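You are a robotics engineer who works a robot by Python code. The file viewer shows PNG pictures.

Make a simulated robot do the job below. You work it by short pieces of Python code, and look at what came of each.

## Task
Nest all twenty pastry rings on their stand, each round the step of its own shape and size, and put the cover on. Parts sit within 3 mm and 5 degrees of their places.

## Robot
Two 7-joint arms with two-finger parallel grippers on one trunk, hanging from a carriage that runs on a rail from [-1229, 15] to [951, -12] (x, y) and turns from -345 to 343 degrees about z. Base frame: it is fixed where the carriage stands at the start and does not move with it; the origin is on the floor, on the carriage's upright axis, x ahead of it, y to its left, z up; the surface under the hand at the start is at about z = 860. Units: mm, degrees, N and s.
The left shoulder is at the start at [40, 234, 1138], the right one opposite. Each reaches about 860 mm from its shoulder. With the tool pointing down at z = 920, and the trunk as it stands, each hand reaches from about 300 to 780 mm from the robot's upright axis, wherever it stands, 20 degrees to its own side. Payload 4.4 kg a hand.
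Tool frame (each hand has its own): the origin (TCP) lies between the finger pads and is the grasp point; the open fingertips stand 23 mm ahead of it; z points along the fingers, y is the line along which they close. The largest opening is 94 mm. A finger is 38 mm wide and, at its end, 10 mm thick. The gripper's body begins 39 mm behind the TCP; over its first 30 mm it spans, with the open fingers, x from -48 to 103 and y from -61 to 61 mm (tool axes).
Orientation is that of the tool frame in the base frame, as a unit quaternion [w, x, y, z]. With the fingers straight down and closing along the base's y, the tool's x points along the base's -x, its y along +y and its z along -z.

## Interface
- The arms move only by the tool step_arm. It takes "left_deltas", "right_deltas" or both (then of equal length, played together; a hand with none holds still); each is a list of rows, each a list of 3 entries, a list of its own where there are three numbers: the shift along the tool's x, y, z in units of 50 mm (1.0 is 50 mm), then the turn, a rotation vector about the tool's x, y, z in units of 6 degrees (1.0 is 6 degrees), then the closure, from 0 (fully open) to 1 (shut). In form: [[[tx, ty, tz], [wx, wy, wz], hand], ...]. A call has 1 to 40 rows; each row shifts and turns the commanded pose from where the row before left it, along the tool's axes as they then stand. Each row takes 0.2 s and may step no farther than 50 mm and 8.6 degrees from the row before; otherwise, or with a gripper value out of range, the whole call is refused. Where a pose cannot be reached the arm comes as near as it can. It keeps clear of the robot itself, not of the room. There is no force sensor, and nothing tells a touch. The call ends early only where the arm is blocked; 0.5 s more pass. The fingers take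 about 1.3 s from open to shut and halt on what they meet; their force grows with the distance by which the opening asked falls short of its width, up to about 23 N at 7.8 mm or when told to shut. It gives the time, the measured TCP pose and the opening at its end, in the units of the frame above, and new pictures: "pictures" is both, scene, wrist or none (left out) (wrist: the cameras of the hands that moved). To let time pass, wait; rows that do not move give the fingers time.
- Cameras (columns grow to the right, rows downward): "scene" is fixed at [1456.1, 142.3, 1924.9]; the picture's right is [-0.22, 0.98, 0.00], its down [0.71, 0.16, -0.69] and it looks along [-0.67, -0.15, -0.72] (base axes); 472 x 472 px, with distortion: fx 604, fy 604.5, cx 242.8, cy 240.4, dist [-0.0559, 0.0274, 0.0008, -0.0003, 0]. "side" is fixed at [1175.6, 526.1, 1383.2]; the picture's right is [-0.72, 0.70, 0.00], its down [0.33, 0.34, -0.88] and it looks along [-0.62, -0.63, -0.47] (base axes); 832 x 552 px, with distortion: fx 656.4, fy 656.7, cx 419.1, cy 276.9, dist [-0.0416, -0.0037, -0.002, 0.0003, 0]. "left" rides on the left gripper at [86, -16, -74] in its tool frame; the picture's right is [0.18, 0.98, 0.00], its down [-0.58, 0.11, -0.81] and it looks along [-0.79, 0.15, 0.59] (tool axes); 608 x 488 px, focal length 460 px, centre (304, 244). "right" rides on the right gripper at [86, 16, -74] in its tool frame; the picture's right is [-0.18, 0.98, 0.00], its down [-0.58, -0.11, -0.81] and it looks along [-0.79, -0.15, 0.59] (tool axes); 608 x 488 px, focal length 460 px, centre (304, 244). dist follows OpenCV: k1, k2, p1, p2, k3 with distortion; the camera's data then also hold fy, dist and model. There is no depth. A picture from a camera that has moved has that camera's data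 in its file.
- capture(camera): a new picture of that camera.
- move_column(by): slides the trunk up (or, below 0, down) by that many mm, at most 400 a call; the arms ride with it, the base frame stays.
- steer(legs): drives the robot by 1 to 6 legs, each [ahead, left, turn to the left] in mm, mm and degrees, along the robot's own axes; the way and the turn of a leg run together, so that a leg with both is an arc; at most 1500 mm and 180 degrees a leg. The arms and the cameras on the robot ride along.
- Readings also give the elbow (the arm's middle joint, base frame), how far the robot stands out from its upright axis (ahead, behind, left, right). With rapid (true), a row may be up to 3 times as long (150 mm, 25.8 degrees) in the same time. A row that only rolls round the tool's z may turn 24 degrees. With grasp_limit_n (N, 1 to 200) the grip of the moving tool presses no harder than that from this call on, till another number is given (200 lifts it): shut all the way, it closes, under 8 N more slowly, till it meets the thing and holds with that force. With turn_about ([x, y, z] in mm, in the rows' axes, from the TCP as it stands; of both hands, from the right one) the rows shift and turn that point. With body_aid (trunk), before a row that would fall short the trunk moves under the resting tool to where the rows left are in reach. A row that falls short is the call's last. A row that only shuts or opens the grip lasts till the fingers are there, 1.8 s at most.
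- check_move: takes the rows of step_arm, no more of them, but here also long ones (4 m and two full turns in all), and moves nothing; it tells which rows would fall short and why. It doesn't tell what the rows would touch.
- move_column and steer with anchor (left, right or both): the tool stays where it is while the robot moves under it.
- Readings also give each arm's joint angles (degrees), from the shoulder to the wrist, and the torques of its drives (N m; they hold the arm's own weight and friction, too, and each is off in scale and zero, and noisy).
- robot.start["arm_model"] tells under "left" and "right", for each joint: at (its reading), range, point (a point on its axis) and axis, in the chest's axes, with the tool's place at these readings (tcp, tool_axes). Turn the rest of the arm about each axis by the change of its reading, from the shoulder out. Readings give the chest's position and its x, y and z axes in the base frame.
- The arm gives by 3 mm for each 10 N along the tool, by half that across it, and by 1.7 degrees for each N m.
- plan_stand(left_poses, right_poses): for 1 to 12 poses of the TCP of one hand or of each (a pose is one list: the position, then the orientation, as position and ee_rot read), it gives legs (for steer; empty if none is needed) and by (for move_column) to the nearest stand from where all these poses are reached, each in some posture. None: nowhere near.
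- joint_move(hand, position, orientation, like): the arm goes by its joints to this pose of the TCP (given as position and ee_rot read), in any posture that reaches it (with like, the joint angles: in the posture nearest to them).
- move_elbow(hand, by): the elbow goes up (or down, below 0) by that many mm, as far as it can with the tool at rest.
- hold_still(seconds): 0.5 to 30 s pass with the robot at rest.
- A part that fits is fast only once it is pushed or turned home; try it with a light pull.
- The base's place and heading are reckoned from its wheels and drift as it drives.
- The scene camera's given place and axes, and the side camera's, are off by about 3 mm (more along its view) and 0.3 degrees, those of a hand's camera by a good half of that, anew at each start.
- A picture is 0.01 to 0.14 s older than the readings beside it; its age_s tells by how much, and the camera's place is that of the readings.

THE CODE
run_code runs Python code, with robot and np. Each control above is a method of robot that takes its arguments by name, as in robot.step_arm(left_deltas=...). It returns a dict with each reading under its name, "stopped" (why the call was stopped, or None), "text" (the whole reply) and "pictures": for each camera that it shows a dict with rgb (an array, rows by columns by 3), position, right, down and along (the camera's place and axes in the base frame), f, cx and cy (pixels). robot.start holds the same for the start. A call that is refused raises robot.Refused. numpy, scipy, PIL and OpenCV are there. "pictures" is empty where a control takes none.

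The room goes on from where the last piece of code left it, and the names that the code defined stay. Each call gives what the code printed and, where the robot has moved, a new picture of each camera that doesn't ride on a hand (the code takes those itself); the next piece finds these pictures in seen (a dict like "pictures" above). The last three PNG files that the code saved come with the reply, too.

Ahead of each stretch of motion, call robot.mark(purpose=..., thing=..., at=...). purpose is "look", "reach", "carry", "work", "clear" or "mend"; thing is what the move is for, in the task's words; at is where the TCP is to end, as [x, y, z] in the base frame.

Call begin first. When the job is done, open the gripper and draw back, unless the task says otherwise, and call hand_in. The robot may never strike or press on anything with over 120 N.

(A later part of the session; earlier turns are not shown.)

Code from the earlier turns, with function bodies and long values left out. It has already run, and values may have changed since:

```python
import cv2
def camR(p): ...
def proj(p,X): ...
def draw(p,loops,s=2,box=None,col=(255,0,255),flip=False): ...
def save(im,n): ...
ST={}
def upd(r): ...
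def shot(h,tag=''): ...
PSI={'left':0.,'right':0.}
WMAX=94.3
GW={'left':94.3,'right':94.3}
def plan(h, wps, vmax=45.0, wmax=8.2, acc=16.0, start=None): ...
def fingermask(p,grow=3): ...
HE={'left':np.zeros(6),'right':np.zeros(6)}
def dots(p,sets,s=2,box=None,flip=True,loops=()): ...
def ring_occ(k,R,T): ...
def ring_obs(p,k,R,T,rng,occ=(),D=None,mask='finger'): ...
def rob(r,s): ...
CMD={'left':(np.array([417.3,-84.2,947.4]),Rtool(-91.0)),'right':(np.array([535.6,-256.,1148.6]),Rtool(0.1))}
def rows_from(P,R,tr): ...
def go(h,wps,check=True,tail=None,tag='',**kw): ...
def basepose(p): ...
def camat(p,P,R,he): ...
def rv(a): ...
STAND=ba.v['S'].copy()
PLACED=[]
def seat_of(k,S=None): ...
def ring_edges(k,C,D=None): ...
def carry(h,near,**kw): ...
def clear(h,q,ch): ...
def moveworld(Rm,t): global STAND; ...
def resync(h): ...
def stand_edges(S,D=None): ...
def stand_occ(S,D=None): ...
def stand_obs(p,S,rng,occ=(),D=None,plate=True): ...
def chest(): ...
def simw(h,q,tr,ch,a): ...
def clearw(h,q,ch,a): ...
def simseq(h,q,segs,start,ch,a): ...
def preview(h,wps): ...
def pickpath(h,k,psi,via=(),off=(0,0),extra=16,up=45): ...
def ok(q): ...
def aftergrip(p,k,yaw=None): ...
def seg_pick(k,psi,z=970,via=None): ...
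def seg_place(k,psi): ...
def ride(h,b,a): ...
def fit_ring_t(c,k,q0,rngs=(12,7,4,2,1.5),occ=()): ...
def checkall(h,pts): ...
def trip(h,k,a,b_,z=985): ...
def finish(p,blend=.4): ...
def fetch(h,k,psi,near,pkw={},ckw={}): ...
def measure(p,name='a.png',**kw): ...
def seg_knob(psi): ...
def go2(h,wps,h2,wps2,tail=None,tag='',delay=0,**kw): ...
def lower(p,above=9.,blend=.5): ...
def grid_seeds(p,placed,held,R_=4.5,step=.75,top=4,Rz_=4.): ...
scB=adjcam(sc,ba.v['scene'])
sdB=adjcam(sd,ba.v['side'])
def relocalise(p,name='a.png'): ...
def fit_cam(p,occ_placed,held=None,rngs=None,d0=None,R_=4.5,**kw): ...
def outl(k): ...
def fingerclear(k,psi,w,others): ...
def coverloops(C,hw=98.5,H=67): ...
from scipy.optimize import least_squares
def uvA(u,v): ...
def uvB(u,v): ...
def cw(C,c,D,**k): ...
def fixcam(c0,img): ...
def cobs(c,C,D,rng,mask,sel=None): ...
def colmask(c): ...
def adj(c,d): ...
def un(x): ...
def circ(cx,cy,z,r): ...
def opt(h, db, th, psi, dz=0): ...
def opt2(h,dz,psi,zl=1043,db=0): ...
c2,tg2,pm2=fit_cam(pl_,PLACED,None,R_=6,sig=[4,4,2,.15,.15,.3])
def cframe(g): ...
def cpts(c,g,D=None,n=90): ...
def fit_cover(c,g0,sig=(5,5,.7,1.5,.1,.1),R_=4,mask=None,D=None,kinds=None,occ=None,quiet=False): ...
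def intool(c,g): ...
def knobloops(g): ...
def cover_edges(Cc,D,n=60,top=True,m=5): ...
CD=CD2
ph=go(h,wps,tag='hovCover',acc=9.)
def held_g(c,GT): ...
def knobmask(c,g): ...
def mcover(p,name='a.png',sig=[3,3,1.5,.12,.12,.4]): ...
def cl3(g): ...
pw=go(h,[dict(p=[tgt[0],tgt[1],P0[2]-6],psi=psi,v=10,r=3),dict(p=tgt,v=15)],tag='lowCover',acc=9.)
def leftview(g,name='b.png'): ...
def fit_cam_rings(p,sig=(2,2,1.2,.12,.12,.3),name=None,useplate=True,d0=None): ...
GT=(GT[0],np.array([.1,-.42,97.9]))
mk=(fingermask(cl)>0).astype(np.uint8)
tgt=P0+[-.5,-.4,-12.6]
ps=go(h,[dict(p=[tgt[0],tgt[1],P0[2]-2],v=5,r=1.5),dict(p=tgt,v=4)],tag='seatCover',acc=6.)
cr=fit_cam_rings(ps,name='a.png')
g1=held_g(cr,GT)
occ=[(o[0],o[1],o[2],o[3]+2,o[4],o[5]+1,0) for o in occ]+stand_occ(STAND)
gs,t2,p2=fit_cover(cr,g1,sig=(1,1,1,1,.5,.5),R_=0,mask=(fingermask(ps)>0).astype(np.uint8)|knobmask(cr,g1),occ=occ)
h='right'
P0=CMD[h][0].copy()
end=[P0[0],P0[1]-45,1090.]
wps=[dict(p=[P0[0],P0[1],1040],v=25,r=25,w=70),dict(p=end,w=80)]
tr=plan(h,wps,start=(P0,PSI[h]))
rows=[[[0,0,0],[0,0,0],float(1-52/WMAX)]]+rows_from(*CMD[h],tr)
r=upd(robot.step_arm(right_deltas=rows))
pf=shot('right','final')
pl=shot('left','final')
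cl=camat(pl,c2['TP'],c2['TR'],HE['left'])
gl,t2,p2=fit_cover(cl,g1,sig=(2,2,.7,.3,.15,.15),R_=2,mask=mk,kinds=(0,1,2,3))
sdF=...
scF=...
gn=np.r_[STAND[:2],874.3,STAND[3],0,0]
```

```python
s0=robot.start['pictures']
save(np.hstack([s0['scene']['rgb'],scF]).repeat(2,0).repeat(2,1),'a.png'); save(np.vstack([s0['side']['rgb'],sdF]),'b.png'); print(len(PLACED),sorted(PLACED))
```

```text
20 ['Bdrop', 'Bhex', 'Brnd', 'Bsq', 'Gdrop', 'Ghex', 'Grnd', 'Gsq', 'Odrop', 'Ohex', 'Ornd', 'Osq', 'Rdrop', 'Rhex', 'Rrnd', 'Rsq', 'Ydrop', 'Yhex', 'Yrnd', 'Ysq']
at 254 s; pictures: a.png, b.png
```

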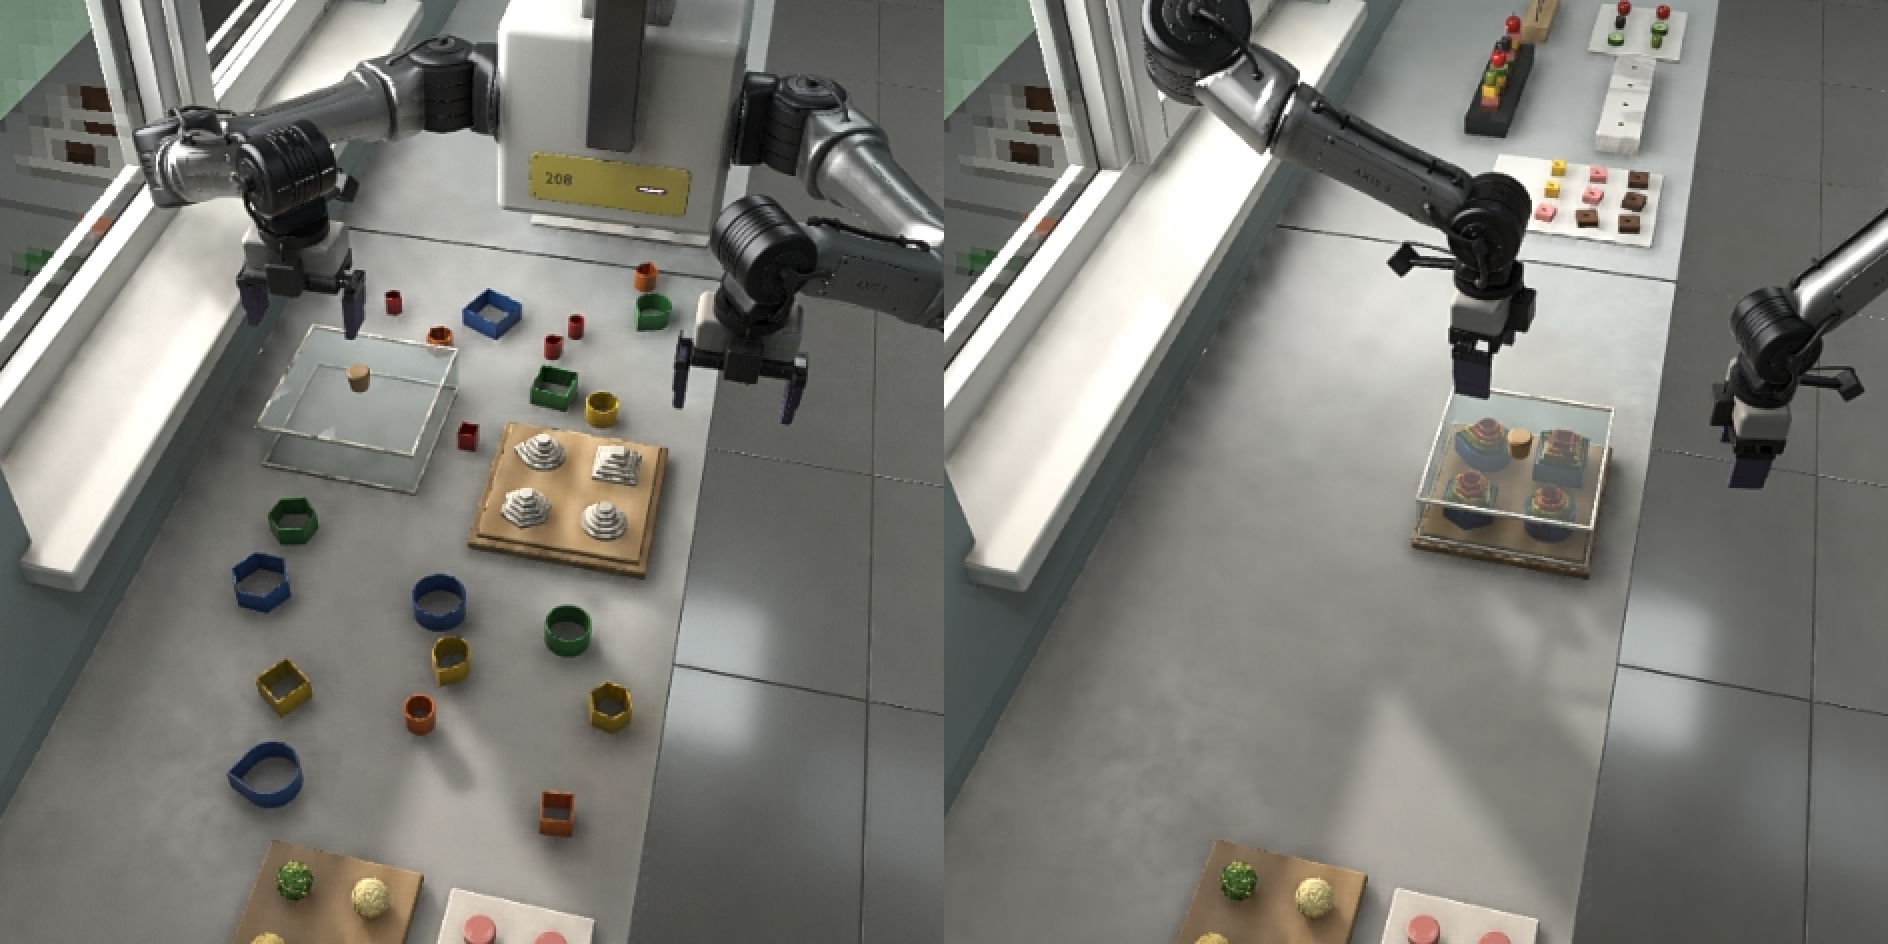

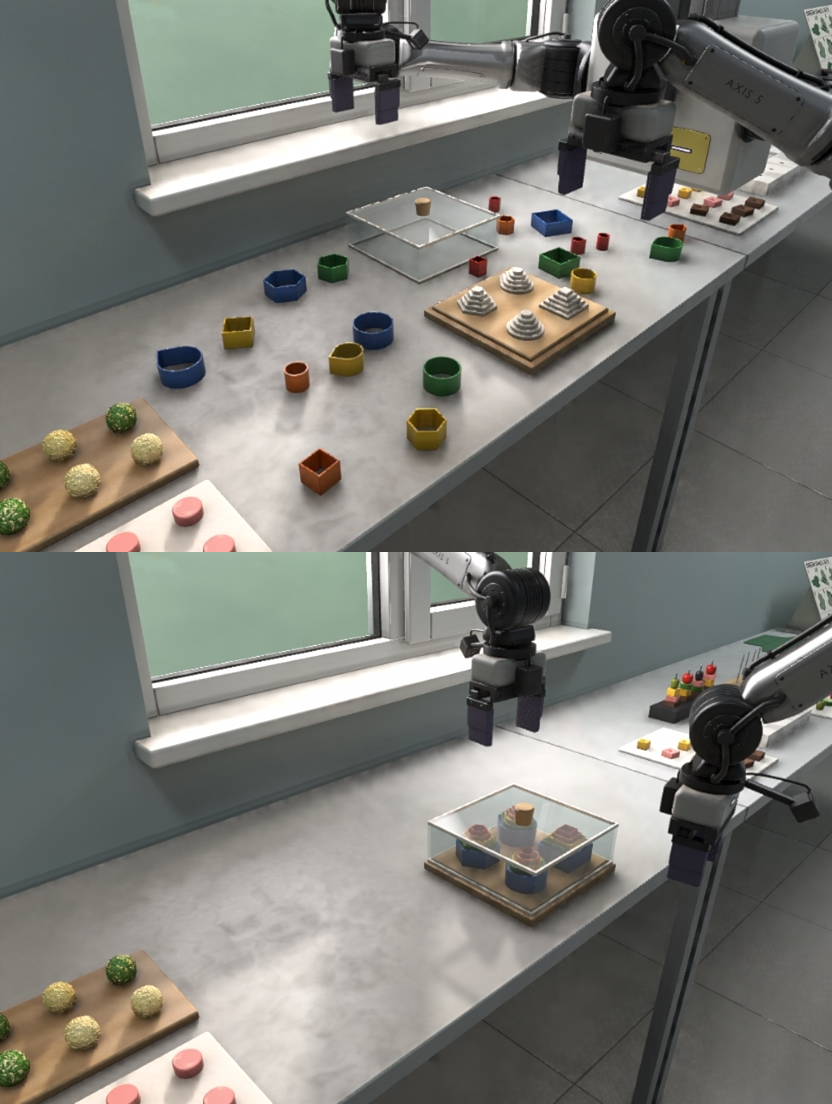

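Request:
hand_in()

```text
Handed in.
```

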